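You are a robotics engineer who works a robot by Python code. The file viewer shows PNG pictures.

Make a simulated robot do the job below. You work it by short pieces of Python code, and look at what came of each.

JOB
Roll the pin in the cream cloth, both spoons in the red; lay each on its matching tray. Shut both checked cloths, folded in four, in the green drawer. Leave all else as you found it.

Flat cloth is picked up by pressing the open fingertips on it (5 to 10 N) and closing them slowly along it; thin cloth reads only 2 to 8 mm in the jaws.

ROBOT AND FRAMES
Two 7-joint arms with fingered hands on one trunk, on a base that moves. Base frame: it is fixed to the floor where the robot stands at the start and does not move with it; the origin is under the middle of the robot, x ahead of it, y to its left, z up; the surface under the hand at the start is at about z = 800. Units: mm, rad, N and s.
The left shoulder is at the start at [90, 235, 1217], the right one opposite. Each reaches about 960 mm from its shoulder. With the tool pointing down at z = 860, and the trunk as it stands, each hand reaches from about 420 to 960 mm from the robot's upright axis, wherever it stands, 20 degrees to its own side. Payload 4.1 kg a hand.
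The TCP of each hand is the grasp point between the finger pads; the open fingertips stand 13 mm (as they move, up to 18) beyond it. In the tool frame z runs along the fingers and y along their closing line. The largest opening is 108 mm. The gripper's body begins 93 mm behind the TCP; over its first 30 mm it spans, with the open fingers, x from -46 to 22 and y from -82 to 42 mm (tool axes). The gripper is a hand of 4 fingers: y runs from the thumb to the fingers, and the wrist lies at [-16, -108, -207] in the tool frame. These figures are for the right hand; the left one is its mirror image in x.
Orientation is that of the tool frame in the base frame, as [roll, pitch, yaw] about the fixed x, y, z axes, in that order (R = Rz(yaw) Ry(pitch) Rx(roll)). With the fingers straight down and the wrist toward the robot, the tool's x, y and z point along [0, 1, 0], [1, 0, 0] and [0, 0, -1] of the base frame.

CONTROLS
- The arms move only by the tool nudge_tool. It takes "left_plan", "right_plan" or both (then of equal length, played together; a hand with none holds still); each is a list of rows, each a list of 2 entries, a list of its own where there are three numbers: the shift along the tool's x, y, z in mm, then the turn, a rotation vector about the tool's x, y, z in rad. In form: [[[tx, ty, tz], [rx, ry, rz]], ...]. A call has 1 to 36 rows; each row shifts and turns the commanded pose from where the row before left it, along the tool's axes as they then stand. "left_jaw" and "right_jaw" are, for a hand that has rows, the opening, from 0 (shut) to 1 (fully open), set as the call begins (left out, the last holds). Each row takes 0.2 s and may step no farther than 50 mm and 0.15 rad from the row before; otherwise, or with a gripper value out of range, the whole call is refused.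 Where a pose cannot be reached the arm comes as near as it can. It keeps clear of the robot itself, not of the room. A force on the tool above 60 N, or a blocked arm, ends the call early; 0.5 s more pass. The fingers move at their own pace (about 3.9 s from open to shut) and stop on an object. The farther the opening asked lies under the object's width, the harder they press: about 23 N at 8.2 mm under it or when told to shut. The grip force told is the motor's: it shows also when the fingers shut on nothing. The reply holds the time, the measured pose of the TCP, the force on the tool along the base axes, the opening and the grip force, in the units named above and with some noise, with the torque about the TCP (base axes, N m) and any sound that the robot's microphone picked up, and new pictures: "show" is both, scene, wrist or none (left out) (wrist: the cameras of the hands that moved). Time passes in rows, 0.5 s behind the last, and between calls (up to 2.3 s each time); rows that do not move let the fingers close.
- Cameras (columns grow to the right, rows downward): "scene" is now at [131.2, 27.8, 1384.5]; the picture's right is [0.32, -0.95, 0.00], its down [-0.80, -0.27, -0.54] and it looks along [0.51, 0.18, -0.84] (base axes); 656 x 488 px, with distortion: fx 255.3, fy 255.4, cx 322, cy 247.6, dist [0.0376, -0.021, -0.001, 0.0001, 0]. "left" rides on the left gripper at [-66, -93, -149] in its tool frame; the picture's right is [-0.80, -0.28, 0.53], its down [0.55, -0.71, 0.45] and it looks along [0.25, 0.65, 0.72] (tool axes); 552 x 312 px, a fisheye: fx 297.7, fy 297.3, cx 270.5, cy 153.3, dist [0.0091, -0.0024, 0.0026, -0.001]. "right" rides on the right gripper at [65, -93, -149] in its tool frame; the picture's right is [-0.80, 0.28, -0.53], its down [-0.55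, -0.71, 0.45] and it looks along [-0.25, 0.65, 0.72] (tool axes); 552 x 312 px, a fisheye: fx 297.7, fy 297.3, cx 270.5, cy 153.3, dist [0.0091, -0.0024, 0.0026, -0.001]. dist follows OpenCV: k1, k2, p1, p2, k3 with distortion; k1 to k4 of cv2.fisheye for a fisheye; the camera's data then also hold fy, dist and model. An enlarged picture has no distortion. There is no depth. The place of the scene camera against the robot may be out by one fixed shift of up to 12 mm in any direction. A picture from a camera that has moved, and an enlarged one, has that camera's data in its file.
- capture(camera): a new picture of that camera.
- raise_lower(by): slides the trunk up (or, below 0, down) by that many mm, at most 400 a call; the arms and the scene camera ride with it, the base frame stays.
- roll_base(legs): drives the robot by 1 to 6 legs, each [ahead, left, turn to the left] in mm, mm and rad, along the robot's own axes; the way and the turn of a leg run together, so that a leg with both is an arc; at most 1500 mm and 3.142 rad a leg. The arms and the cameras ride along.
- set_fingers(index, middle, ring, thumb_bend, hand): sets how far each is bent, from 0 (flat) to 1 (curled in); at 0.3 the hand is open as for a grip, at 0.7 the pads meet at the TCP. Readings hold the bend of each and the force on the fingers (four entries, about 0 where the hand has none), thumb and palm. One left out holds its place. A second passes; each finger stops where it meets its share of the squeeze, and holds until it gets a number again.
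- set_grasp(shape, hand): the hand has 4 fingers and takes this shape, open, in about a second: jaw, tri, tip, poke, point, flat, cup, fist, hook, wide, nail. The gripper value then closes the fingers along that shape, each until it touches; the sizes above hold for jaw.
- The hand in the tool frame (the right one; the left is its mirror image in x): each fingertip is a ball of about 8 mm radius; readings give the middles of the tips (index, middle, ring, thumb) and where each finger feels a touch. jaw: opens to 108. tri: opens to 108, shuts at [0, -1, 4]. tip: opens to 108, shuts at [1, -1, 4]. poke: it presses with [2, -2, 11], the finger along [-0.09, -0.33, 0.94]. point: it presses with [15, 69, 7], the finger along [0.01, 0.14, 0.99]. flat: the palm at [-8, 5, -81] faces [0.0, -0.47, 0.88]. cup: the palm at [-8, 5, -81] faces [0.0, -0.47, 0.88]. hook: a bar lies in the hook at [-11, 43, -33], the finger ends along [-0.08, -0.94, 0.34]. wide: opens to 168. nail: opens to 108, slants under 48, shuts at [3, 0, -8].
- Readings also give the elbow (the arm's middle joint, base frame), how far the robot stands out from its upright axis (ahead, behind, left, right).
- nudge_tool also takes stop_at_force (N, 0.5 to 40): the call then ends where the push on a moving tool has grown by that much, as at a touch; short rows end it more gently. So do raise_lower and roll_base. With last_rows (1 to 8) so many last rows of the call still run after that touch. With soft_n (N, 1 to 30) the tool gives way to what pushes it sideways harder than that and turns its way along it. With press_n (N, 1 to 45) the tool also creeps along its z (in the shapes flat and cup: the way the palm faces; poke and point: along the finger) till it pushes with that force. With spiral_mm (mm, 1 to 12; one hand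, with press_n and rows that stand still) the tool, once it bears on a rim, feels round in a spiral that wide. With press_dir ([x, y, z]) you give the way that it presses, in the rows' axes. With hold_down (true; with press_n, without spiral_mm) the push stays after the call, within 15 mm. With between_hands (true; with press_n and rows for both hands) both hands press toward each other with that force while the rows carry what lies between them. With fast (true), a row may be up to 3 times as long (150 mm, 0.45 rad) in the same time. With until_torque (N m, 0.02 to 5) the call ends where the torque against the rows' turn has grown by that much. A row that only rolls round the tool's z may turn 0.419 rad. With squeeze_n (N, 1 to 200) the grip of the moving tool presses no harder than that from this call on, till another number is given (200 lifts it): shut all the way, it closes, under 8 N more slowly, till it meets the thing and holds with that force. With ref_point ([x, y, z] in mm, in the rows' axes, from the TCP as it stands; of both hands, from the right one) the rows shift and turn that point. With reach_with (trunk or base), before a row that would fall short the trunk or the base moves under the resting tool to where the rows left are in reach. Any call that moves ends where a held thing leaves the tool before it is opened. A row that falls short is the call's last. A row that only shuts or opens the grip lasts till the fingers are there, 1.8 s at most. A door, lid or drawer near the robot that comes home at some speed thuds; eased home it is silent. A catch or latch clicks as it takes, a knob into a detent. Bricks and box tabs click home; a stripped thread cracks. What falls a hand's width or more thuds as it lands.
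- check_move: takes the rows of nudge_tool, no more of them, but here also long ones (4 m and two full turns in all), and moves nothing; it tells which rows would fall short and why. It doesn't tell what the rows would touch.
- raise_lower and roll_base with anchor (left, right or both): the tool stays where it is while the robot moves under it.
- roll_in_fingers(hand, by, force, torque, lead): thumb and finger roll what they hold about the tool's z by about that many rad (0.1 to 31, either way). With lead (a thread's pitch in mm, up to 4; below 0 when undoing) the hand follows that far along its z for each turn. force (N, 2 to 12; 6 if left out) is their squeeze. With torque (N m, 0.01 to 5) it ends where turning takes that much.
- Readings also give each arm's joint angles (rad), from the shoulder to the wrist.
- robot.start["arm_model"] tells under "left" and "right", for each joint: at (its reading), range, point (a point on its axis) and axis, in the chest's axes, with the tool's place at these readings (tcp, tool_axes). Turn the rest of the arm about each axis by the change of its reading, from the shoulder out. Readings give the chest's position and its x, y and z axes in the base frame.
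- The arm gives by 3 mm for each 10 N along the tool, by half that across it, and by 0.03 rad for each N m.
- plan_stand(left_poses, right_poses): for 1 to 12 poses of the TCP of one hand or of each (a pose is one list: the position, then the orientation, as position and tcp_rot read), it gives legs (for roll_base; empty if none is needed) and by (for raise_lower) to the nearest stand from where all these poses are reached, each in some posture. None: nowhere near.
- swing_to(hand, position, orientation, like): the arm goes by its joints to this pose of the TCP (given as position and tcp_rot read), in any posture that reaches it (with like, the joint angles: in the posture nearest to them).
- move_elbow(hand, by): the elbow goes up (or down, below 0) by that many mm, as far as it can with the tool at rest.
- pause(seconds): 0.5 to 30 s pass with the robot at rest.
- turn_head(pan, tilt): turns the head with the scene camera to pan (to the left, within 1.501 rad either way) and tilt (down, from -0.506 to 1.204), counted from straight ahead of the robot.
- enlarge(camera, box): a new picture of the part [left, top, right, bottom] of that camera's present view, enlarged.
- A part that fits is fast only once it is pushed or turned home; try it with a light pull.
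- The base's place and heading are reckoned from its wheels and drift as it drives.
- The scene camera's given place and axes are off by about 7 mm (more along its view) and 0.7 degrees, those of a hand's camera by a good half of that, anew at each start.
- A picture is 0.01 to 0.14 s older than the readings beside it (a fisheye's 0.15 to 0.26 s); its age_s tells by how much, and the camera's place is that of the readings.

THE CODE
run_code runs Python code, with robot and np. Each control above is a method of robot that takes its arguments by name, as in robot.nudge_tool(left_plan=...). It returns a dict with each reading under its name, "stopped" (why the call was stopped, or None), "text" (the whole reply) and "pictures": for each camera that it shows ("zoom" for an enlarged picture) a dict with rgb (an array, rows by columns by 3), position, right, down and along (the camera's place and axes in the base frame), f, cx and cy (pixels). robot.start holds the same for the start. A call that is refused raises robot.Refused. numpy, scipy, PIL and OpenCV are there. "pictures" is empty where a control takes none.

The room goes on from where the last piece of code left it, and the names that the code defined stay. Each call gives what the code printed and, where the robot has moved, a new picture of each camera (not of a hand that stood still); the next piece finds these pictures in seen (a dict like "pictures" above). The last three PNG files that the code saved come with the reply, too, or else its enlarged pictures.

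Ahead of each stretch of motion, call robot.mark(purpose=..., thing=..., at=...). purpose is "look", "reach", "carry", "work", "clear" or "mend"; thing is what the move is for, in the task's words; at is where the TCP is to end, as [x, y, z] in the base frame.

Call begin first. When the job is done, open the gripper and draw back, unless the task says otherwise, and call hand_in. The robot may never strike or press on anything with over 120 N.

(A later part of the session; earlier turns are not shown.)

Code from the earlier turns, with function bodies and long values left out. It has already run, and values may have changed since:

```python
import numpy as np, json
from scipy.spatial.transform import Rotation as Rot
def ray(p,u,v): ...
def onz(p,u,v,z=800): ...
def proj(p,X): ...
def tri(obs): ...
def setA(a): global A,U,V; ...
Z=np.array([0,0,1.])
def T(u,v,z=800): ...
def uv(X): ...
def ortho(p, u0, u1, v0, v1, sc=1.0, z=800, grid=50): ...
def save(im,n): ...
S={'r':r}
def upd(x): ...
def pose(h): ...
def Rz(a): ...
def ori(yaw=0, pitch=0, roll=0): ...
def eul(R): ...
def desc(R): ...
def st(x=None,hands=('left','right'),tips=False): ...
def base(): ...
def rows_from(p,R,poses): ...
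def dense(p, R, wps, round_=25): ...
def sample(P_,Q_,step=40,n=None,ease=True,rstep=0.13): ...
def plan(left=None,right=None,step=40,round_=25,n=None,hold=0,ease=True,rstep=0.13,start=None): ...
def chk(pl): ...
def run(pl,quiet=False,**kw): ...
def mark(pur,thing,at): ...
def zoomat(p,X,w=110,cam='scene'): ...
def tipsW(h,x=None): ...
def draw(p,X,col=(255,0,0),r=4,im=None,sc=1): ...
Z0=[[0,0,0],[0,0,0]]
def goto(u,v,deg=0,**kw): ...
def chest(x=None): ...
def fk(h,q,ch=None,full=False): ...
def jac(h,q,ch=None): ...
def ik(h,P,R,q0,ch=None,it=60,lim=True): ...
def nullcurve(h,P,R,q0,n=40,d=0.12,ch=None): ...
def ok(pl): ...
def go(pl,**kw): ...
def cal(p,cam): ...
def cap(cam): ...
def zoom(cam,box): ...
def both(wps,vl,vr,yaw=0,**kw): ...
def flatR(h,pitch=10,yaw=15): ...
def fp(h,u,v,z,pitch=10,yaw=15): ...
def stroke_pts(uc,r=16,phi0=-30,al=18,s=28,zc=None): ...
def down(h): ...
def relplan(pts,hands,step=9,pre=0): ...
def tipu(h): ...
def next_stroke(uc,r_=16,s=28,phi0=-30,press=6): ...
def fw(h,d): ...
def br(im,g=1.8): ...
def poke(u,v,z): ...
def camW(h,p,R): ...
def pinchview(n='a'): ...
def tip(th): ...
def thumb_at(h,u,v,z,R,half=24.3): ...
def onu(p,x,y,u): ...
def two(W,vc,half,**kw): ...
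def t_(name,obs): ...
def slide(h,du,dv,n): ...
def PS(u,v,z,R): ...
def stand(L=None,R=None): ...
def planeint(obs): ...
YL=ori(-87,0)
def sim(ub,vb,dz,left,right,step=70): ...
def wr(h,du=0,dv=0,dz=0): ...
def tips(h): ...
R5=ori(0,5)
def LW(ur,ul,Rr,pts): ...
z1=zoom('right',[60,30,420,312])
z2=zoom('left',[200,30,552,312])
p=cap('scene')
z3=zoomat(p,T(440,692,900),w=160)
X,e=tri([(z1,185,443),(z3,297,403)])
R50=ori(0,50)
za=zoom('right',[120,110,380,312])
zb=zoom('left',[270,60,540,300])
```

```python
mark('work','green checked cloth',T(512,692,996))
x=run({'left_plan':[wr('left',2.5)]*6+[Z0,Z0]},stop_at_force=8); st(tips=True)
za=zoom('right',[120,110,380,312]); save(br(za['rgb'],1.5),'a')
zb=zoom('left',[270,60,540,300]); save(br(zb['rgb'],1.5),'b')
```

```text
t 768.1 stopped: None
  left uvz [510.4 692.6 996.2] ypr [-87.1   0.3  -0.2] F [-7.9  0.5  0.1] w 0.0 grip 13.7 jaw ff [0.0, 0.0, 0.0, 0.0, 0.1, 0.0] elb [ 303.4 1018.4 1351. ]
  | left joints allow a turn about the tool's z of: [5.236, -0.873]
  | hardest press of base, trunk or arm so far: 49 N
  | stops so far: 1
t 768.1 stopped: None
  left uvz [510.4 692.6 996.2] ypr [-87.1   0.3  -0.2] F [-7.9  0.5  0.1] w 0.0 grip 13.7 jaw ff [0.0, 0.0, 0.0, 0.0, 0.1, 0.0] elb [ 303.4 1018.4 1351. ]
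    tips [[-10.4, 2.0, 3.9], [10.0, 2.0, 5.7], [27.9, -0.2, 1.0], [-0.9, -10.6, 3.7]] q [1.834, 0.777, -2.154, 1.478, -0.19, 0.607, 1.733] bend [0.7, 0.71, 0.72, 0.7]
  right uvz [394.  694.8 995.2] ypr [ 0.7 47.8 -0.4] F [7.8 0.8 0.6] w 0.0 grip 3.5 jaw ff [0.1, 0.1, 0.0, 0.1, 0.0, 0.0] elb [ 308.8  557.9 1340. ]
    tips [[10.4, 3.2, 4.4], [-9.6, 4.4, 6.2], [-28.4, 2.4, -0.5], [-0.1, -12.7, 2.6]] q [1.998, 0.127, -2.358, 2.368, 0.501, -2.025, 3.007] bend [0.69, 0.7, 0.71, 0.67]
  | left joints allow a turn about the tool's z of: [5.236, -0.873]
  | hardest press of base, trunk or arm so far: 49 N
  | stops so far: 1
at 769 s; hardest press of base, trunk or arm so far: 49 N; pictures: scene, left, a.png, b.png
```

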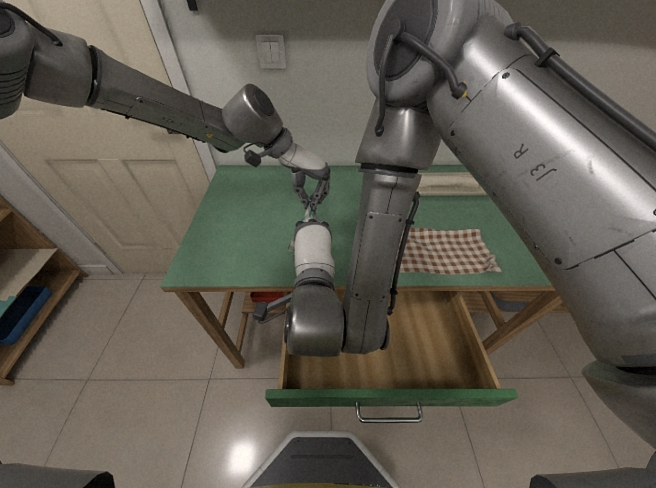

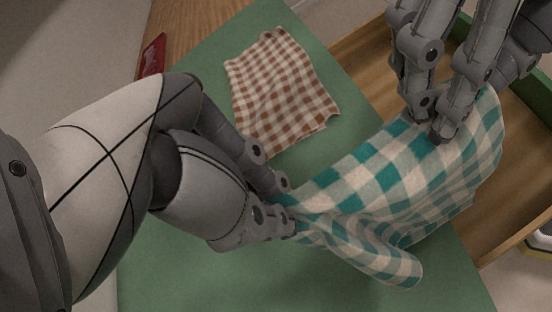

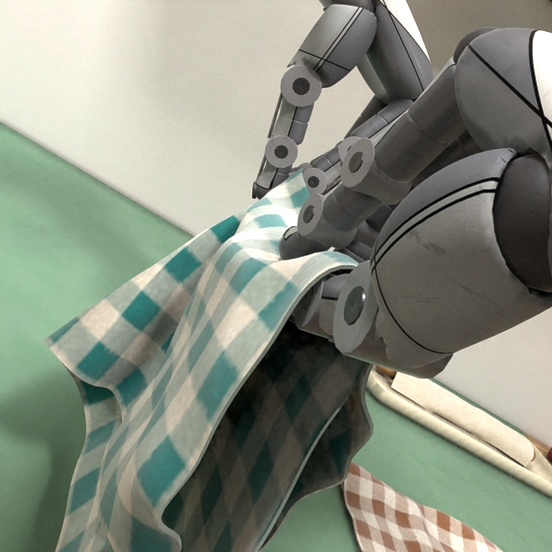

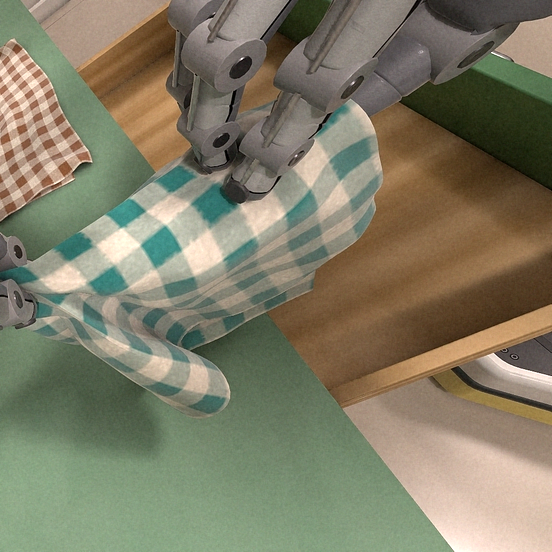

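```python
mark('work','green checked cloth',T(526,692,996))
x=run({'left_plan':[wr('left',2.5)]*6+[Z0,Z0]},stop_at_force=6); st(tips=True)
za=zoom('right',[120,110,380,312]); save(br(za['rgb'],1.7),'a')
zb=zoom('left',[270,60,540,300]); save(br(zb['rgb'],1.5),'b')
```

```text
t 771.2 stopped: None
  left uvz [526.3 692.4 996.8] ypr [-87.1   0.3   0. ] F [-5.7  1.6 -0.3] w 0.0 grip 14.0 jaw ff [0.0, 0.0, 0.0, 0.1, 0.0, 0.0] elb [ 307.7 1011.6 1345. ]
  | left joints allow a turn about the tool's z of: [5.236, -0.873]
  | hardest press of base, trunk or arm so far: 49 N
  | stops so far: 1
t 771.2 stopped: None
  left uvz [526.3 692.4 996.8] ypr [-87.1   0.3   0. ] F [-5.7  1.6 -0.3] w 0.0 grip 14.0 jaw ff [0.0, 0.0, 0.0, 0.1, 0.0, 0.0] elb [ 307.7 1011.6 1345. ]
    tips [[-11.6, 2.2, 3.5], [10.4, 2.2, 4.8], [27.9, -0.2, 1.0], [-0.4, -10.0, 4.4]] q [1.82, 0.754, -2.149, 1.412, -0.176, 0.646, 1.717] bend [0.7, 0.71, 0.72, 0.7]
  right uvz [393.1 694.6 995.2] ypr [ 0.7 47.7 -0.4] F [4.7 1.2 0.9] w 0.0 grip 3.7 jaw ff [0.1, 0.1, 0.1, 0.0, 0.0, 0.0] elb [ 308.8  557.9 1340. ]
    tips [[8.6, 2.1, 4.5], [-9.8, 1.1, 3.4], [-28.4, 2.4, -0.5], [-0.5, -11.9, 3.4]] q [1.998, 0.127, -2.356, 2.37, 0.503, -2.025, 3.007] bend [0.7, 0.71, 0.71, 0.67]
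  | left joints allow a turn about the tool's z of: [5.236, -0.873]
  | hardest press of base, trunk or arm so far: 49 N
  | stops so far: 1
at 773 s; hardest press of base, trunk or arm so far: 49 N; pictures: scene, left, a.png, b.png
```

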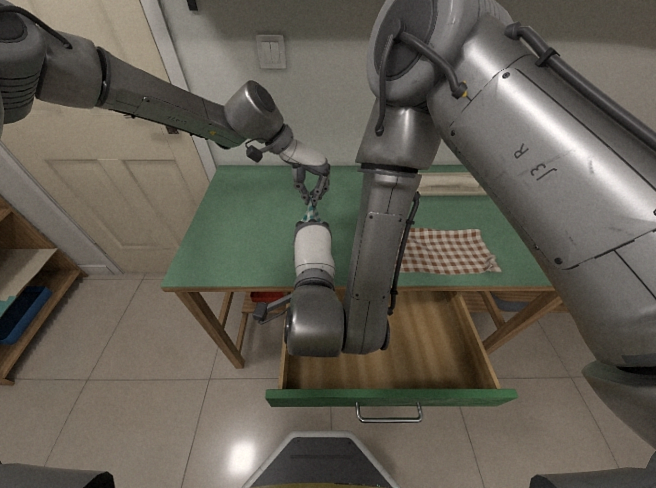

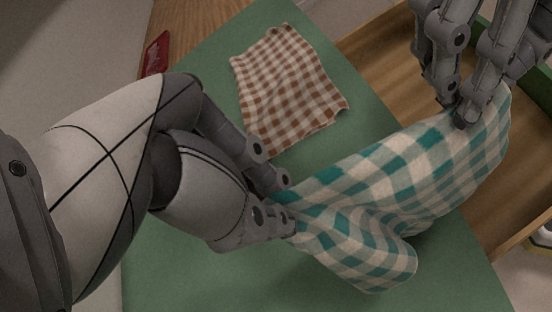

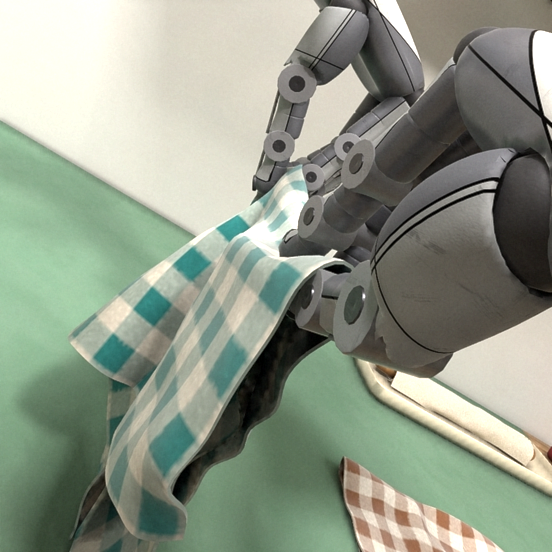

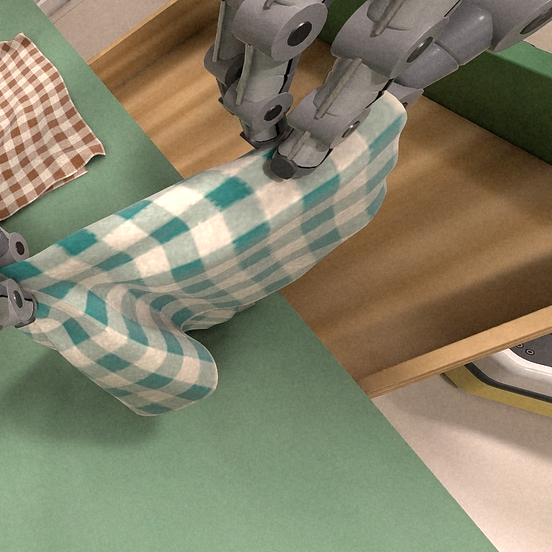

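```python
R10=ori(0,10)
mark('mend','green checked cloth',T(470,660,1130))
pl=plan(left=[(T(524,694,1000),YL),(T(526,740,1030),YL),(T(480,900,1040),ori(-60,10))],right=[(T(400,694,997),ori(0,44)),(T(425,680,1030),ori(0,30)),(T(470,660,1130),R10)],step=28,round_=15)
print(len(pl['left_plan']),robot.check_move(**pl)['text'][:500])
```

```text
10 every row is in reach
left fingertips at the last pose, as now bent (base frame): [[804.0, 610.0, 1037.0], [824.0, 611.0, 1036.0], [842.0, 616.0, 1040.0], [812.0, 622.0, 1035.0]]
right fingertips at the last pose, as now bent (base frame): [[706.0, 409.0, 1127.0], [697.0, 392.0, 1127.0], [690.0, 376.0, 1131.0], [690.0, 407.0, 1125.0]]
at 773 s; hardest press of base, trunk or arm so far: 49 N; pictures: scene
```

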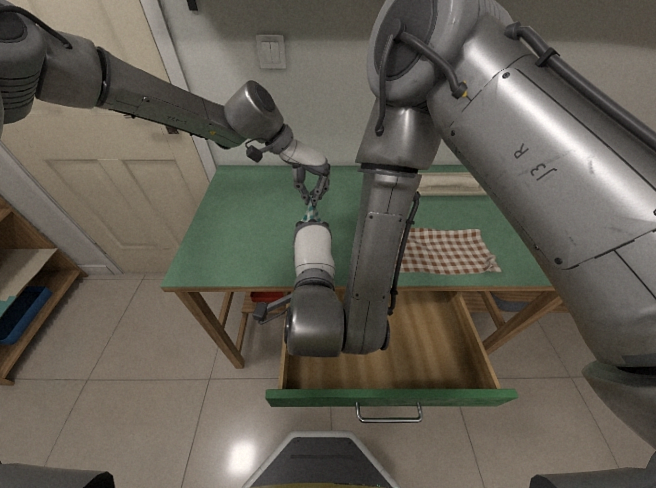

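```python
Rhang=ori(40,25)
pl=plan(left=[(T(524,694,1000),YL),(T(526,740,1030),YL),(T(470,900,1040),ori(-70,25))],right=[(T(400,694,997),ori(0,44)),(T(425,680,1040),ori(5,32)),(T(480,640,1180),Rhang)],step=28,round_=15,hold=2)
pl['left_plan']=[wr('left',-3)]+[Z0]*2+pl['left_plan']; pl['right_plan']=[Z0]*3+pl['right_plan']
mark('mend','green checked cloth',T(480,640,1180))
x=go(pl,left_jaw=0.45,right_jaw=0,squeeze_n=14,show='both'); st(tips=True)
p=cap('scene'); z3=zoomat(p,T(480,650,1020),w=240); save(br(z3['rgb'],1.4),'c')
```

```text
t 776.8 stopped: None
  left uvz [ 467.9  899.3 1040.4] ypr [-69.9  24.8   0.3] F [-2.  -0.3  1.2] w 48.4 grip 0.0 jaw ff [0.0, 0.1, 0.1, 0.1, 0.1, 0.1] elb [ 133.8 1231.8 1296. ]
  right uvz [ 475.5  638.4 1180. ] ypr [40.1 25.4 -0.4] F [ 1.   1.7 -0.8] w 0.0 grip 13.7 jaw ff [0.0, 0.0, 0.1, 0.0, 0.0, 0.0] elb [ 201.6  223.7 1453. ]
  | left joints allow a turn about the tool's z of: [5.236, -4.014]
  | right joints allow a turn about the tool's z of: [2.967, -6.283]
  | hardest press of base, trunk or arm so far: 49 N
  | stops so far: 1
t 776.8 stopped: None
  left uvz [ 467.9  899.3 1040.4] ypr [-69.9  24.8   0.3] F [-2.  -0.3  1.2] w 48.4 grip 0.0 jaw ff [0.0, 0.1, 0.1, 0.1, 0.1, 0.1] elb [ 133.8 1231.8 1296. ]
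    tips [[-8.3, 31.5, 4.9], [10.3, 31.8, 4.3], [28.5, 32.7, 0.3], [2.8, -32.0, 3.6]] q [1.431, 1.468, -1.826, 1.836, 0.024, 0.546, 1.323] bend [0.52, 0.52, 0.52, 0.52]
  right uvz [ 475.5  638.4 1180. ] ypr [40.1 25.4 -0.4] F [ 1.   1.7 -0.8] w 0.0 grip 13.7 jaw ff [0.0, 0.0, 0.1, 0.0, 0.0, 0.0] elb [ 201.6  223.7 1453. ]
    tips [[9.4, 1.6, 3.8], [-9.0, 0.4, 5.3], [-27.0, -0.2, -0.7], [1.1, -8.9, 3.2]] q [2.161, 1.126, -2.169, 2.215, 0.169, -0.436, 2.009] bend [0.7, 0.71, 0.72, 0.68]
  | left joints allow a turn about the tool's z of: [5.236, -4.014]
  | right joints allow a turn about the tool's z of: [2.967, -6.283]
  | hardest press of base, trunk or arm so far: 49 N
  | stops so far: 1
at 778 s; hardest press of base, trunk or arm so far: 49 N; pictures: scene, right, left, c.png
```

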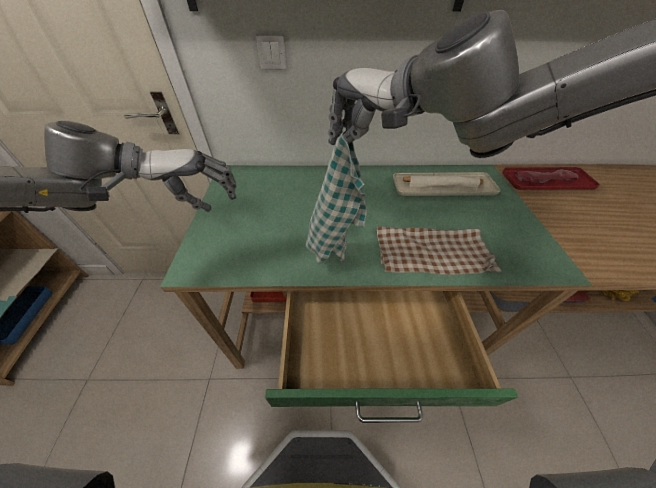

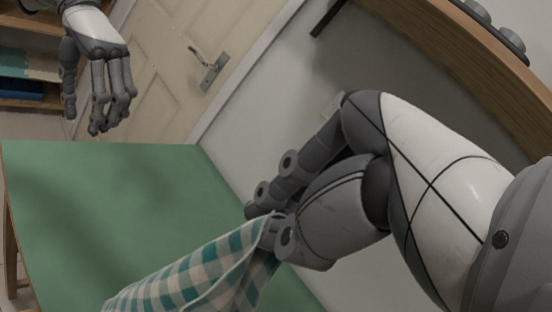

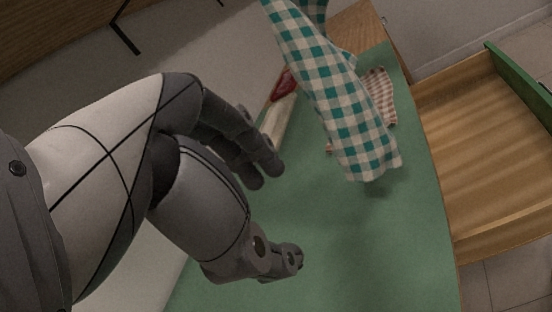

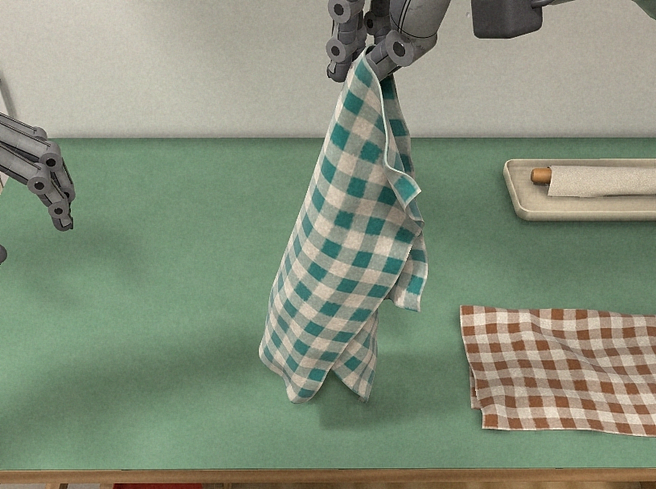

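```python
za=zoom('scene',[310,125,400,215]); save(br(za['rgb'],1.5),'a')
zb=zoom('scene',[290,185,390,275]); save(br(zb['rgb'],1.5),'b')
zc=zoom('left',[240,0,420,200]); save(br(zc['rgb'],1.6),'c')
print(uv(za['position']),uv(zc['position']))
```

```text
[  16.2  663.8 1400.5] [ 356.3 1015.2 1135.4]
at 783 s; hardest press of base, trunk or arm so far: 49 N; pictures: a.png, b.png, c.png
```

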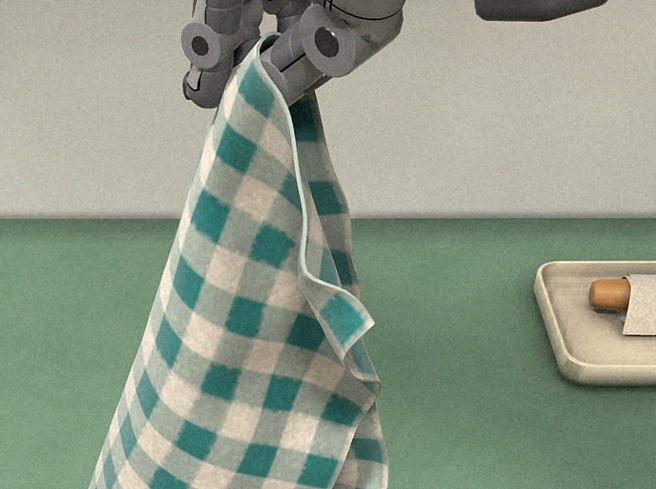

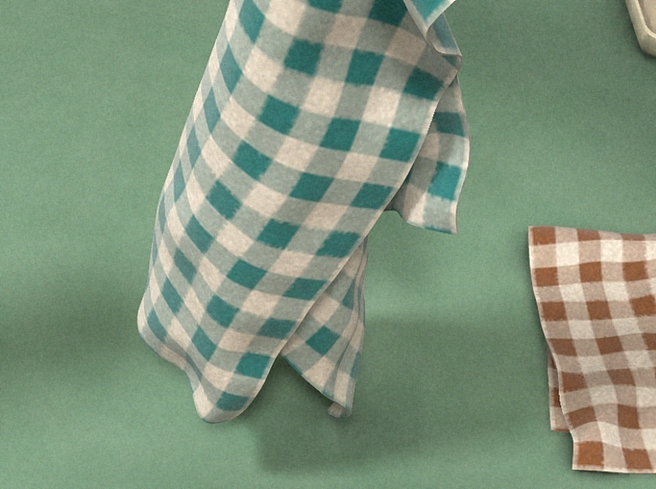

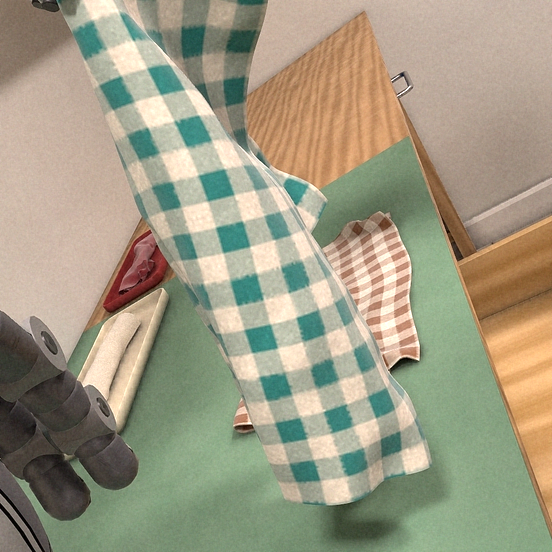

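```python
for nm,o in [('A',[(za,373,322),(zc,326,200)]),('B',[(zb,457,232),(zc,326,200)]),('C',[(zb,215,422),(zc,430,468)]),('D',[(zb,140,325),(zc,285,500)])]:
    X,e=tri(o); print(nm,uv(X),e)
pr_=cap('right'); zd=zoom('right',[90,190,330,312]); save(br(zd['rgb'],1.6),'a')
print(uv(pr_['position']))
for u_ in (380,400,420,440,460):
    X=onu(za,373,322,u_); print(uv(X),np.linalg.norm(X-pose('right')[0]).round(),proj(zc,X)[0].round(),proj(pr_,X)[0].round())
save(br(zoom('left',[200,0,400,113])['rgb'],1.6),'b')
```

```text
A [ 457.6  585.3 1034.5] [46.4, 46.4]
B [436.2 570.3 988.5] [0.4, 0.4]
C [443.6 673.7 846.5] [0.0, 0.0]
D [502.9 710.5 876.6] [15.9, 15.9]
[ 320.7  596.4 1276.7]
[ 380.   596.4 1144.9] 110.0 [ 275. -123.] [157. 373.]
[ 400.   592.7 1130.8] 101.0 [254. -62.] [181. 368.]
[ 420.   589.  1116.8] 98.0 [235.  -7.] [200. 363.]
[ 440.   585.3 1102.7] 100.0 [218.  42.] [215. 359.]
[ 460.   581.6 1088.7] 109.0 [203.  86.] [226. 356.]
at 784 s; hardest press of base, trunk or arm so far: 49 N; pictures: a.png, b.png
```

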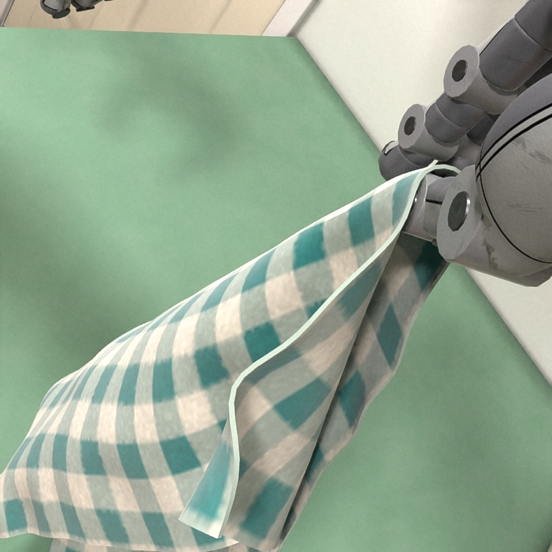

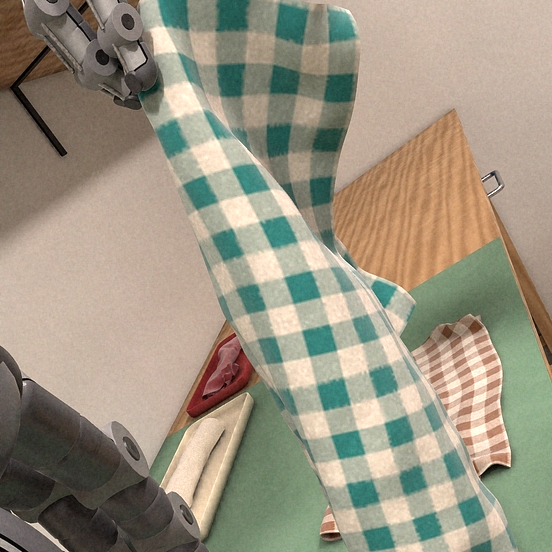

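```python
ze=zoom('left',[200,0,400,113])
for nm,o in [('cornerA',[(za,373,322),(zd,220,537)]),('side pt',[(za,343,360),(zd,180,517)]),('bend',[(za,305,272),(zd,237,382)]),('k',[(za,381,388),(zd,275,548)])]:
    X,e=tri(o); print(nm,uv(X),e,np.linalg.norm(X-pose('right')[0]).round(),proj(ze,X)[0].round())
zf=zoom('right',[130,240,280,312]); save(br(zf['rgb'],1.6),'a')
zg=zoom('scene',[335,160,385,200]); save(br(zg['rgb'],1.5),'b')
zh=zoom('left',[270,0,370,57]); save(br(zh['rgb'],1.5),'c')
```

```text
cornerA [ 400.5  593.9 1130.9] [1.3, 1.3] 100.0 [340.  35.]
side pt [ 402.7  602.3 1114.6] [1.9, 1.9] 104.0 [352.  73.]
bend [ 409.3  617.1 1144.6] [2.1, 2.1] 78.0 [303.  25.]
k [ 449.9  579.1 1066.5] [2.4, 2.4] 131.0 [326. 208.]
at 784 s; hardest press of base, trunk or arm so far: 49 N; pictures: a.png, b.png, c.png
```

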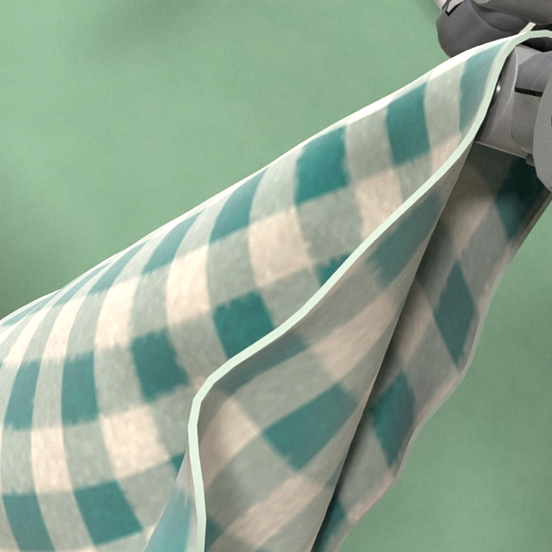

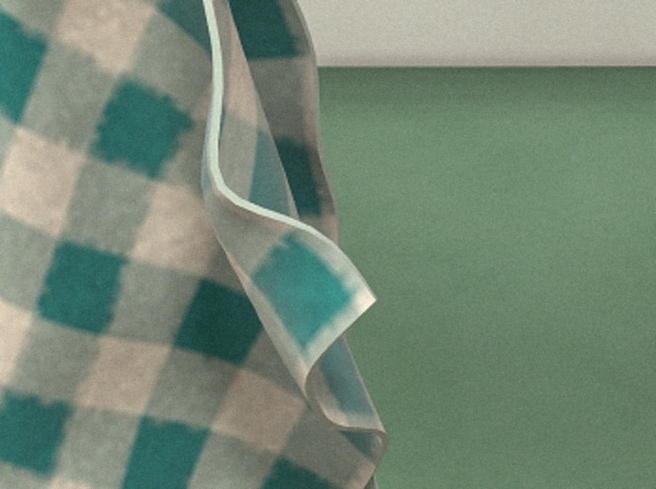

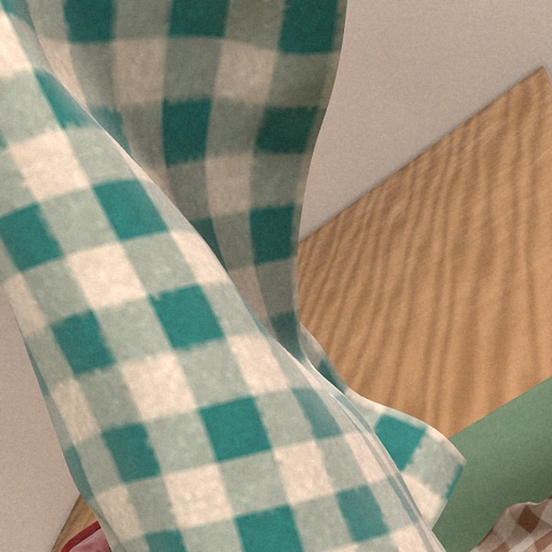

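```python
PR0,RR0=pose('right')
P_rel=T(423,611,1133)-PR0
PR1=T(590,620,1180); RR1=ori(10,22)
Pg=PR1+Rz(np.radians(-30))@P_rel; print(uv(Pg))
def frame(z,y):
    z=np.array(z,float); z/=np.linalg.norm(z); y=np.array(y,float); y-=z*(y@z); y/=np.linalg.norm(y); return np.stack([np.cross(y,z),y,z],1)
def dirv(a,el=0): return (U*np.cos(np.radians(a))+V*np.sin(np.radians(a)))*np.cos(np.radians(el))+Z*np.sin(np.radians(el))
RL1=frame(dirv(-35,-5),dirv(55,-15))
print(np.round([uv(RL1[:,i]) for i in range(3)],2))
Ppre=Pg-RL1[:,2]*90
mid=Rot.from_matrix([pose('left')[1],RL1]); from scipy.spatial.transform import Slerp
print('angle',np.degrees((mid[1]*mid[0].inv()).magnitude()))
pl=plan(left=[(Ppre,RL1)],right=[(PR1,RR1)],step=30,rstep=0.145)
print(len(pl['left_plan']),robot.check_move(**pl)['text'][:700])
pl2=plan(left=[(Ppre,RL1),(Pg,RL1)],right=[(PR1,RR1),(PR1+Z*0.1,RR1)],step=30,rstep=0.145)
print(len(pl2['left_plan']),robot.check_move(**pl2)['text'][:700])
for nm,t in [('Lwrist',(16,-108,-207)),('Lbulge',(16,-178,-207)),('Lcam',(-66,-93,-149)),('Lthenar',(-10,-70,-90))]: print(nm,uv(Pg+RL1@np.array(t)))
for nm,t in [('Rwrist',(-16,-108,-207)),('Rbulge',(-16,-178,-207)),('Rcam',(66,-93,-149)),('Rthenar',(0,-60,-55))]: print(nm,uv(PR1+RR1@np.array(t)))
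```

```text
[ 530.8  622.5 1133. ]
[[-0.2 -0.2 -1. ]
 [ 0.5  0.8 -0.3]
 [ 0.8 -0.6 -0.1]]
angle 137.16724683361502
18 every row is in reach
left fingertips at the last pose, as now bent (base frame): [[729.0, 432.0, 1142.0], [723.0, 431.0, 1124.0], [717.0, 434.0, 1106.0], [672.0, 400.0, 1147.0]]
right fingertips at the last pose, as now bent (base frame): [[801.0, 322.0, 1177.0], [797.0, 305.0, 1176.0], [789.0, 287.0, 1181.0], [789.0, 317.0, 1174.0]]
21 every row is in reach
left fingertips at the last pose, as now bent (base frame): [[774.0, 354.0, 1134.0], [768.0, 354.0, 1116.0], [762.0, 357.0, 1099.0], [717.0, 323.0, 1139.0]]
right fingertips at the last pose, as now bent (base frame): [[801.0, 323.0, 1177.0], [797.0, 305.0, 1177.0], [789.0, 288.0, 1182.0], [789.0, 317.0, 1175.0]]
Lwrist [ 300.6  651.3 1163.4]
Lbulge [ 263.1  595.  1181.4]
Lcam [ 373.7  643.6 1233.4]
Lthenar [ 422.   619.2 1168.5]
Rwrist [ 417.8  573.4 1331.5]
Rbulge [ 353.9  562.1 1305.2]
Rcam [ 438.7  660.3 1283.3]
Rthenar [ 514.9  606.8 1208.5]
at 784 s; hardest press of base, trunk or arm so far: 49 N; pictures: scene
```

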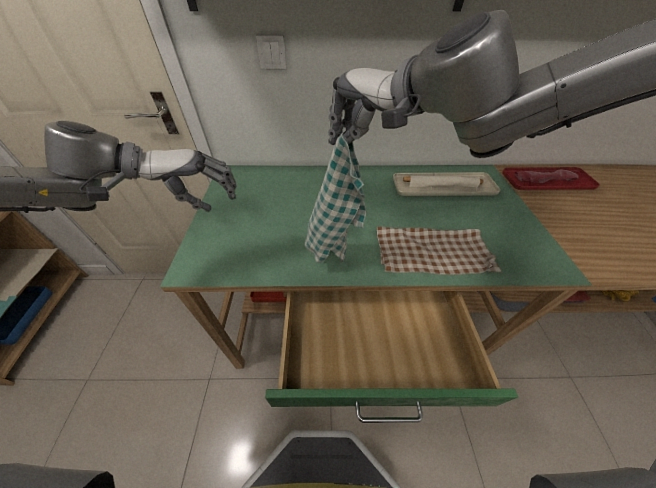

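```python
RL1=frame(dirv(-35,4),dirv(55,-10))
Ppre=Pg-RL1[:,2]*90
mark('mend','green checked cloth',Ppre)
pl=plan(left=[(Ppre,RL1)],right=[(PR1,RR1)],step=30,rstep=0.14,hold=2)
x=go(pl,left_jaw=0.45,show='both'); st(tips=True)
p=cap('scene'); za=zoomat(p,Pg,w=100); save(br(za['rgb'],1.5),'a')
pl_=cap('left'); zb=zoomat(pl_,Pg,w=180,cam='left'); save(br(zb['rgb'],1.5),'b')
pr_=cap('right'); zc=zoomat(pr_,Pg,w=220,cam='right'); save(br(zc['rgb'],1.5),'c')
```

```text
t 790.8 stopped: None
  left uvz [ 456.2  673.9 1128. ] ypr [ 54.1 170.1 -86.1] F [0.5 1.6 1.4] w 48.4 grip 0.0 jaw ff [0.1, 0.0, 0.0, 0.0, 0.0, 0.1] elb [132.6 913.8 874. ]
  right uvz [ 589.6  620.4 1180.5] ypr [ 9.8 22.2  0.2] F [0.1 0.6 0.4] w 0.0 grip 14.4 jaw ff [0.0, 0.0, 0.0, 0.0, 0.0, 0.0] elb [ 240.4  313.4 1473. ]
  | left joints allow a turn about the tool's z of: [6.283, -0.524]
  | right joints allow a turn about the tool's z of: [2.443, -6.283]
  | hardest press of base, trunk or arm so far: 49 N
  | stops so far: 1
t 790.8 stopped: None
  left uvz [ 456.2  673.9 1128. ] ypr [ 54.1 170.1 -86.1] F [0.5 1.6 1.4] w 48.4 grip 0.0 jaw ff [0.1, 0.0, 0.0, 0.0, 0.0, 0.1] elb [132.6 913.8 874. ]
    tips [[-8.3, 31.5, 4.9], [10.3, 31.8, 4.3], [28.5, 32.7, 0.3], [2.8, -32.0, 3.6]] q [0.461, 0.131, -0.841, 2.18, -0.796, -1.419, 2.588] bend [0.52, 0.52, 0.52, 0.52]
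  right uvz [ 589.6  620.4 1180.5] ypr [ 9.8 22.2  0.2] F [0.1 0.6 0.4] w 0.0 grip 14.4 jaw ff [0.0, 0.0, 0.0, 0.0, 0.0, 0.0] elb [ 240.4  313.4 1473. ]
    tips [[9.4, 1.6, 3.8], [-8.9, 0.2, 4.4], [-27.0, -0.2, -0.7], [1.1, -8.9, 3.2]] q [2.206, 0.869, -2.178, 1.986, 0.686, -0.766, 2.005] bend [0.7, 0.71, 0.72, 0.68]
  | left joints allow a turn about the tool's z of: [6.283, -0.524]
  | right joints allow a turn about the tool's z of: [2.443, -6.283]
  | hardest press of base, trunk or arm so far: 49 N
  | stops so far: 1
at 792 s; hardest press of base, trunk or arm so far: 49 N; pictures: scene, right, left, a.png, b.png, c.png
```

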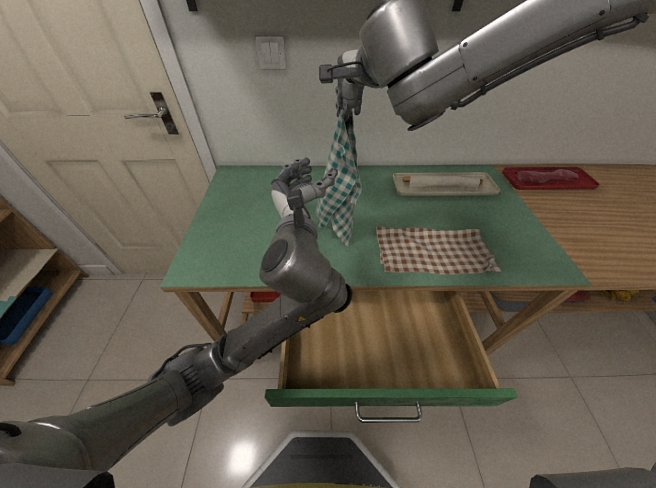

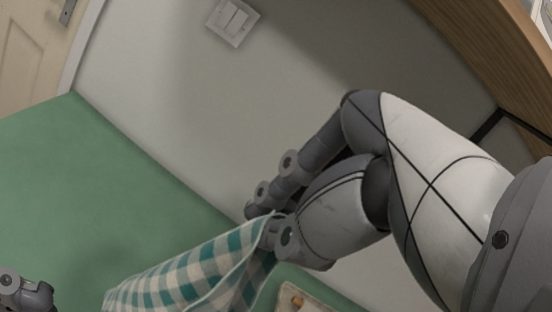

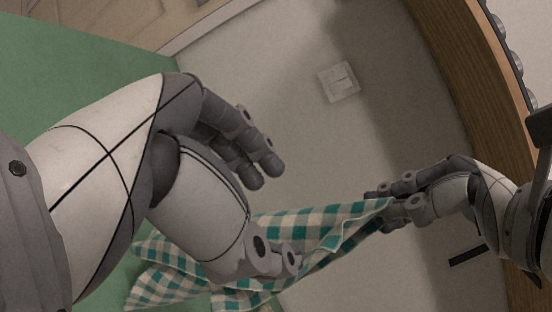

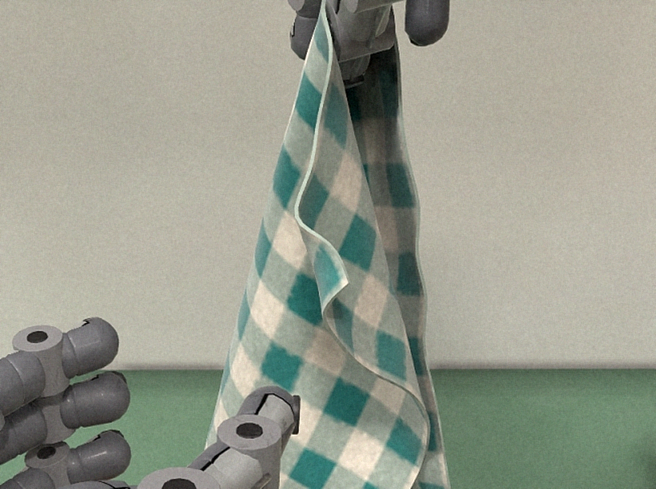

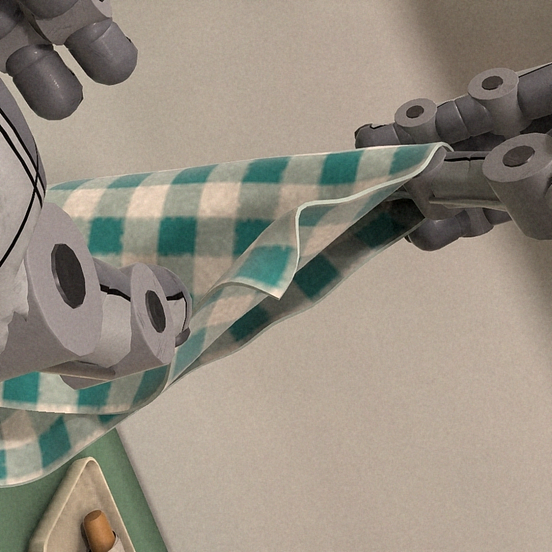

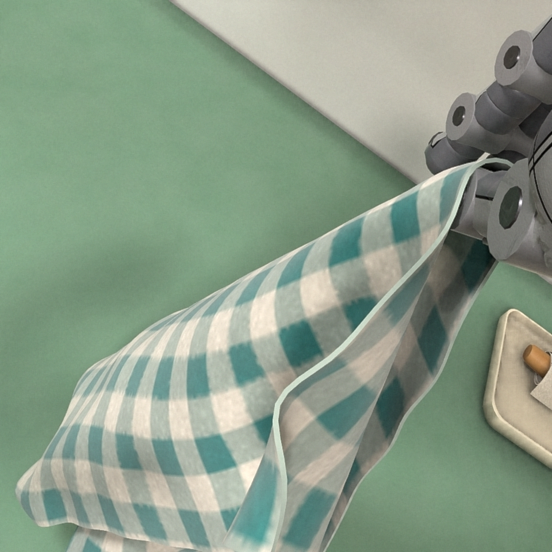

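```python
Q={}
for nm,o in [('corner',[(za,347,286),(zb,279,298),(zc,276,562)]),('bend',[(za,298,217),(zb,300,206),(zc,278,408)]),('side',[(za,323,313),(zb,225,283),(zc,226,538)]),('top',[(za,325,3),(zb,440,146),(zc,478,160)])]:
    X,e=tri(o); X2,e2=tri(o[1:]); Q[nm]=X2; PL,RL=pose('left'); print(nm,uv(X),e,'| wrist cams',uv(X2),e2,'tool',(RL.T@(X2-PL)).round(1))
print('Pg tool',(RL.T@(Pg-PL)).round(1))
PR,RR=pose('right')
for t in S['r']['right_fingertips']: print((RL.T@(PR+RR@np.array(t)-PL)).round(1))
print('R thenar',(RL.T@(PR+RR@np.array([0,-60,-55])-PL)).round(1))
```

```text
corner [ 498.7  618.3 1141. ] [3.5, 2.5, 1.4] | wrist cams [ 499.   618.2 1143.4] [0.0, 0.0] tool [ -7.1 -22.4  68. ]
bend [ 515.7  634.8 1153.6] [3.0, 2.4, 0.9] | wrist cams [ 515.5  635.4 1155.9] [0.4, 0.4] tool [-23.2  -1.3  72.4]
side [ 503.3  625.5 1127.8] [2.1, 1.7, 0.8] | wrist cams [ 503.2  625.6 1129.5] [0.6, 0.6] tool [  5.  -11.6  66.2]
top [ 569.7  626.5 1196.2] [4.1, 1.9, 2.6] | wrist cams [ 571.3  626.6 1198. ] [0.8, 0.8] tool [-65.6  16.6 125.8]
Pg tool [ 0.9  1.2 90.8]
[-47.1  34.3 138.3]
[-42.8  21.2 150.4]
[-44.    6.4 161.9]
[-41.5  22.2 136.9]
R thenar [-70.1 -33.5  91.3]
at 792 s; hardest press of base, trunk or arm so far: 49 N; pictures: none, as the robot has not moved
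```

```python
PL,RL=pose('left')
mark('reach','green checked cloth',PL+RL@np.array([-8,-6,82]))
rows=[[[-2,-3,14],[0,0,0]],[[-3,-3,24],[0,0,0]],[[-3,-1,24],[0,0,0]],[[0,0,14],[0,0,0]],[[0,0,6],[0,0,0]]]
x=go({'left_plan':rows})
x=run({'left_plan':[Z0]*3+[[[0,1,0],[0,0,0]]]*3+[Z0]*4},left_jaw=0,squeeze_n=20,show='both'); st(tips=True)
pl_=cap('left'); zb=zoom('left',[200,130,400,300]); save(br(zb['rgb'],1.5),'b')
pr_=cap('right'); zc=zoom('right',[100,200,330,312]); save(br(zc['rgb'],1.5),'c')
```

```text
t 793.2 stopped: None
  left uvz [ 519.6  622.7 1143.2] ypr [ 54.1 170.1 -86. ] F [-0.6  1.5  0. ] w 48.4 grip 0.0 jaw ff [0.0, 0.1, 0.0, 0.1, 0.0, 0.0] elb [177.5 871.8 904. ]
  | left joints allow a turn about the tool's z of: [5.934, -0.524]
  | hardest press of base, trunk or arm so far: 49 N
  | stops so far: 1
t 798.2 stopped: None
  left uvz [ 521.5  625.  1142.5] ypr [ 54.1 170.2 -86.1] F [-0.6  0.5  0.7] w 0.0 grip 20.3 jaw ff [0.0, 0.0, 0.1, 0.1, 0.1, 0.0] elb [177.9 873.1 904. ]
  | left joints allow a turn about the tool's z of: [5.934, -0.524]
  | hardest press of base, trunk or arm so far: 49 N
  | stops so far: 1
t 798.2 stopped: None
  left uvz [ 521.5  625.  1142.5] ypr [ 54.1 170.2 -86.1] F [-0.6  0.5  0.7] w 0.0 grip 20.3 jaw ff [0.0, 0.0, 0.1, 0.1, 0.1, 0.0] elb [177.9 873.1 904. ]
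    tips [[-9.6, 0.5, 4.2], [7.7, 2.0, 6.0], [28.0, 0.6, -0.5], [-1.1, -11.1, 3.7]] q [0.611, 0.045, -0.78, 1.939, -0.75, -1.36, 2.641] bend [0.7, 0.71, 0.72, 0.7]
  right uvz [ 590.   620.  1180.5] ypr [ 9.7 22.2  0.2] F [ 0.2  0.3 -0.1] w 0.0 grip 14.7 jaw ff [0.0, 0.1, 0.0, 0.0, 0.1, 0.1] elb [ 240.4  313.4 1473. ]
    tips [[9.4, 1.6, 3.8], [-8.9, 0.2, 4.4], [-27.0, -0.2, -0.7], [1.1, -8.9, 3.2]] q [2.206, 0.869, -2.178, 1.986, 0.688, -0.766, 2.005] bend [0.7, 0.71, 0.72, 0.68]
  | left joints allow a turn about the tool's z of: [5.934, -0.524]
  | hardest press of base, trunk or arm so far: 49 N
  | stops so far: 1
at 799 s; hardest press of base, trunk or arm so far: 49 N; pictures: scene, left, b.png, c.png
```

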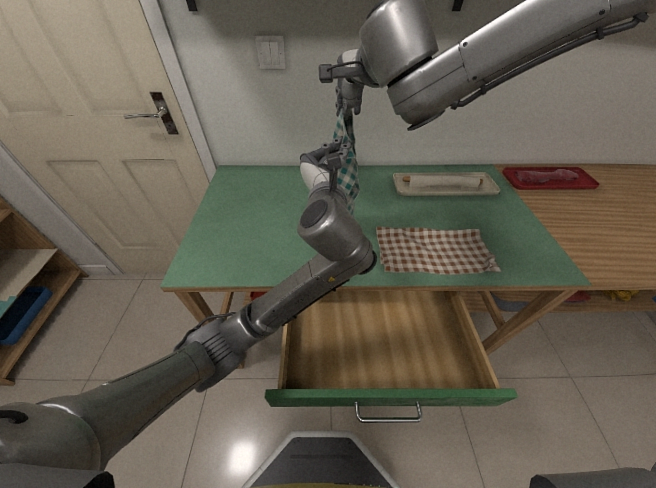

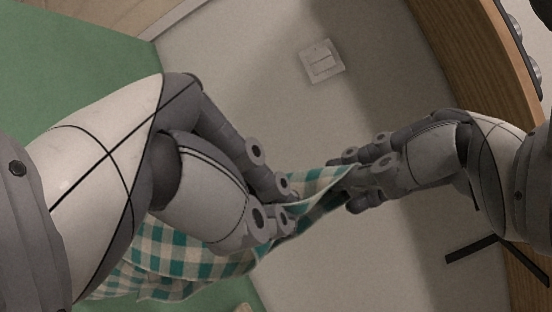

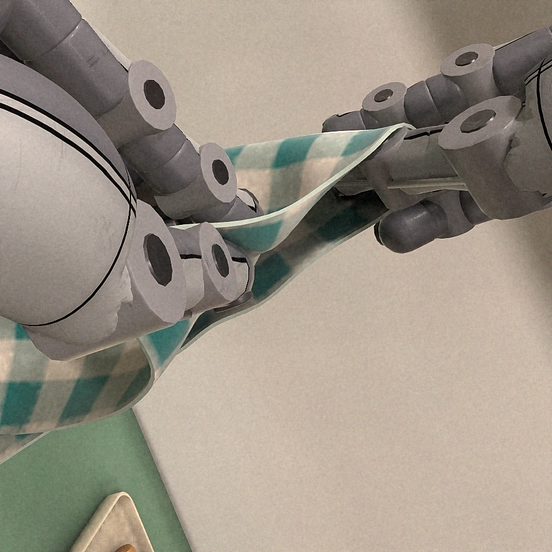

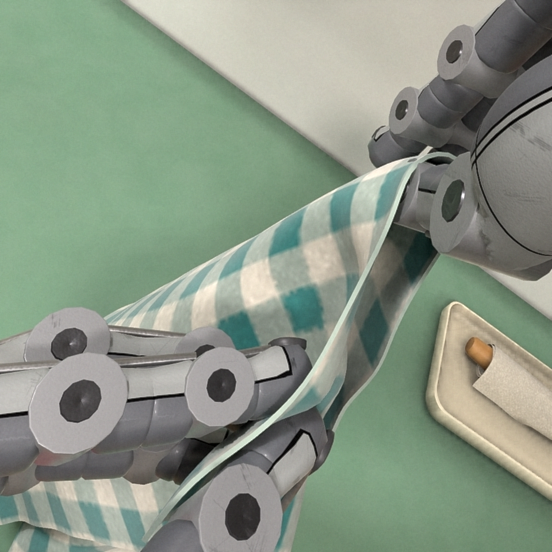

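```python
PL,RL=pose('left'); PR,RR=pose('right')
RL2=ori(0,10,-50); RR2=ori(0,15,0); PR2=T(500,655,1150)
d0=PL-PR; d1=T(0,88,0)
sl=Slerp([0,1],Rot.from_matrix([RL,RL2])); sr=Slerp([0,1],Rot.from_matrix([RR,RR2]))
Lw=[];Rw=[]
for s in (0.25,0.5,0.75,1):
    d=d0*(1-s)+d1*s; d*=(79+9*s)/np.linalg.norm(d)
    pr=PR+(PR2-PR)*s
    Rw.append((pr,sr(s).as_matrix())); Lw.append((pr+d,sl(s).as_matrix()))
    print(uv(d),'cam gap',np.linalg.norm(Lw[-1][0]+Lw[-1][1]@np.array([-66,-93,-149])-pr-Rw[-1][1]@np.array([66,-93,-149])).round())
def sync(Lw,Rw,n=3,ease=True):
    # rows that keep both hands at the same path parameter
    out={}
    N=len(Lw)*n; s=np.arange(1,N+1)/N
    if ease: s=0.5*s+0.5*(1-np.cos(np.pi*s))/2
    for h,W in (('left',Lw),('right',Rw)):
        P0,R0=pose(h); Ps=np.array([P0]+[w[0] for w in W]); k=np.linspace(0,1,len(Ps))
        sl=Slerp(k,Rot.from_matrix([R0]+[w[1] for w in W]))
        from scipy.interpolate import PchipInterpolator
        Pi=PchipInterpolator(k,Ps)(s); Ri=sl(np.clip(s,0,1)).as_matrix()
        rows=[];p,R=P0,R0
        for a,b in zip(Pi,Ri):
            rows.append([(R.T@(a-p)).tolist(),Rot.from_matrix(R.T@b).as_rotvec().tolist()]); p,R=a,b
        out[h+'_plan']=rows
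    return out
pl=sync(Lw,Rw,3); print(max(np.linalg.norm(r[1]) for r in pl['left_plan']))
mark('mend','green checked cloth',Lw[-1][0])
x=go(pl,show='both'); st(tips=True)
p=cap('scene'); za=zoomat(p,T(500,690,1050),w=200); save(br(za['rgb'],1.5),'a')
zc=zoom('right',[130,130,400,312]); save(br(zc['rgb'],1.5),'c')
```

```text
[-65.1  32.6 -36.1] cam gap 108.0
[-47.   63.9 -26.1] cam gap 100.0
[-21.   82.3 -11.6] cam gap 96.0
[-0. 88.  0.] cam gap 95.0
0.13177933749299234
t 802.2 stopped: None
  left uvz [ 499.8  742.9 1149.6] ypr [  0.3   9.8 -50.2] F [0.  0.7 1.8] w 0.0 grip 20.0 jaw ff [0.0, 0.0, 0.0, 0.0, 0.0, 0.1] elb [ 198.2 1185.7 1137. ]
  right uvz [ 500.   654.5 1150.6] ypr [ 0.5 15.   0. ] F [0.5 1.8 0.5] w 0.0 grip 14.3 jaw ff [0.0, 0.0, 0.0, 0.0, 0.0, 0.1] elb [ 230.7  362.8 1503. ]
  | left joints allow a turn about the tool's z of: [6.283, -1.745]
  | right joints allow a turn about the tool's z of: [1.745, -6.283]
  | hardest press of base, trunk or arm so far: 49 N
  | stops so far: 1
t 802.2 stopped: None
  left uvz [ 499.8  742.9 1149.6] ypr [  0.3   9.8 -50.2] F [0.  0.7 1.8] w 0.0 grip 20.0 jaw ff [0.0, 0.0, 0.0, 0.0, 0.0, 0.1] elb [ 198.2 1185.7 1137. ]
    tips [[-9.6, 0.5, 4.2], [8.3, 2.5, 6.5], [28.0, 0.6, -0.5], [-1.1, -11.1, 3.7]] q [0.911, 1.063, -0.759, 2.251, 0.778, -0.838, 1.719] bend [0.7, 0.71, 0.72, 0.7]
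  right uvz [ 500.   654.5 1150.6] ypr [ 0.5 15.   0. ] F [0.5 1.8 0.5] w 0.0 grip 14.3 jaw ff [0.0, 0.0, 0.0, 0.0, 0.0, 0.1] elb [ 230.7  362.8 1503. ]
    tips [[9.6, 1.7, 3.8], [-8.9, 0.2, 4.4], [-27.0, -0.2, -0.7], [1.1, -8.9, 3.2]] q [2.311, 0.757, -2.14, 2.187, 0.941, -0.995, 2.169] bend [0.7, 0.71, 0.72, 0.69]
  | left joints allow a turn about the tool's z of: [6.283, -1.745]
  | right joints allow a turn about the tool's z of: [1.745, -6.283]
  | hardest press of base, trunk or arm so far: 49 N
  | stops so far: 1
at 805 s; hardest press of base, trunk or arm so far: 49 N; pictures: scene, right, left, a.png, c.png
```

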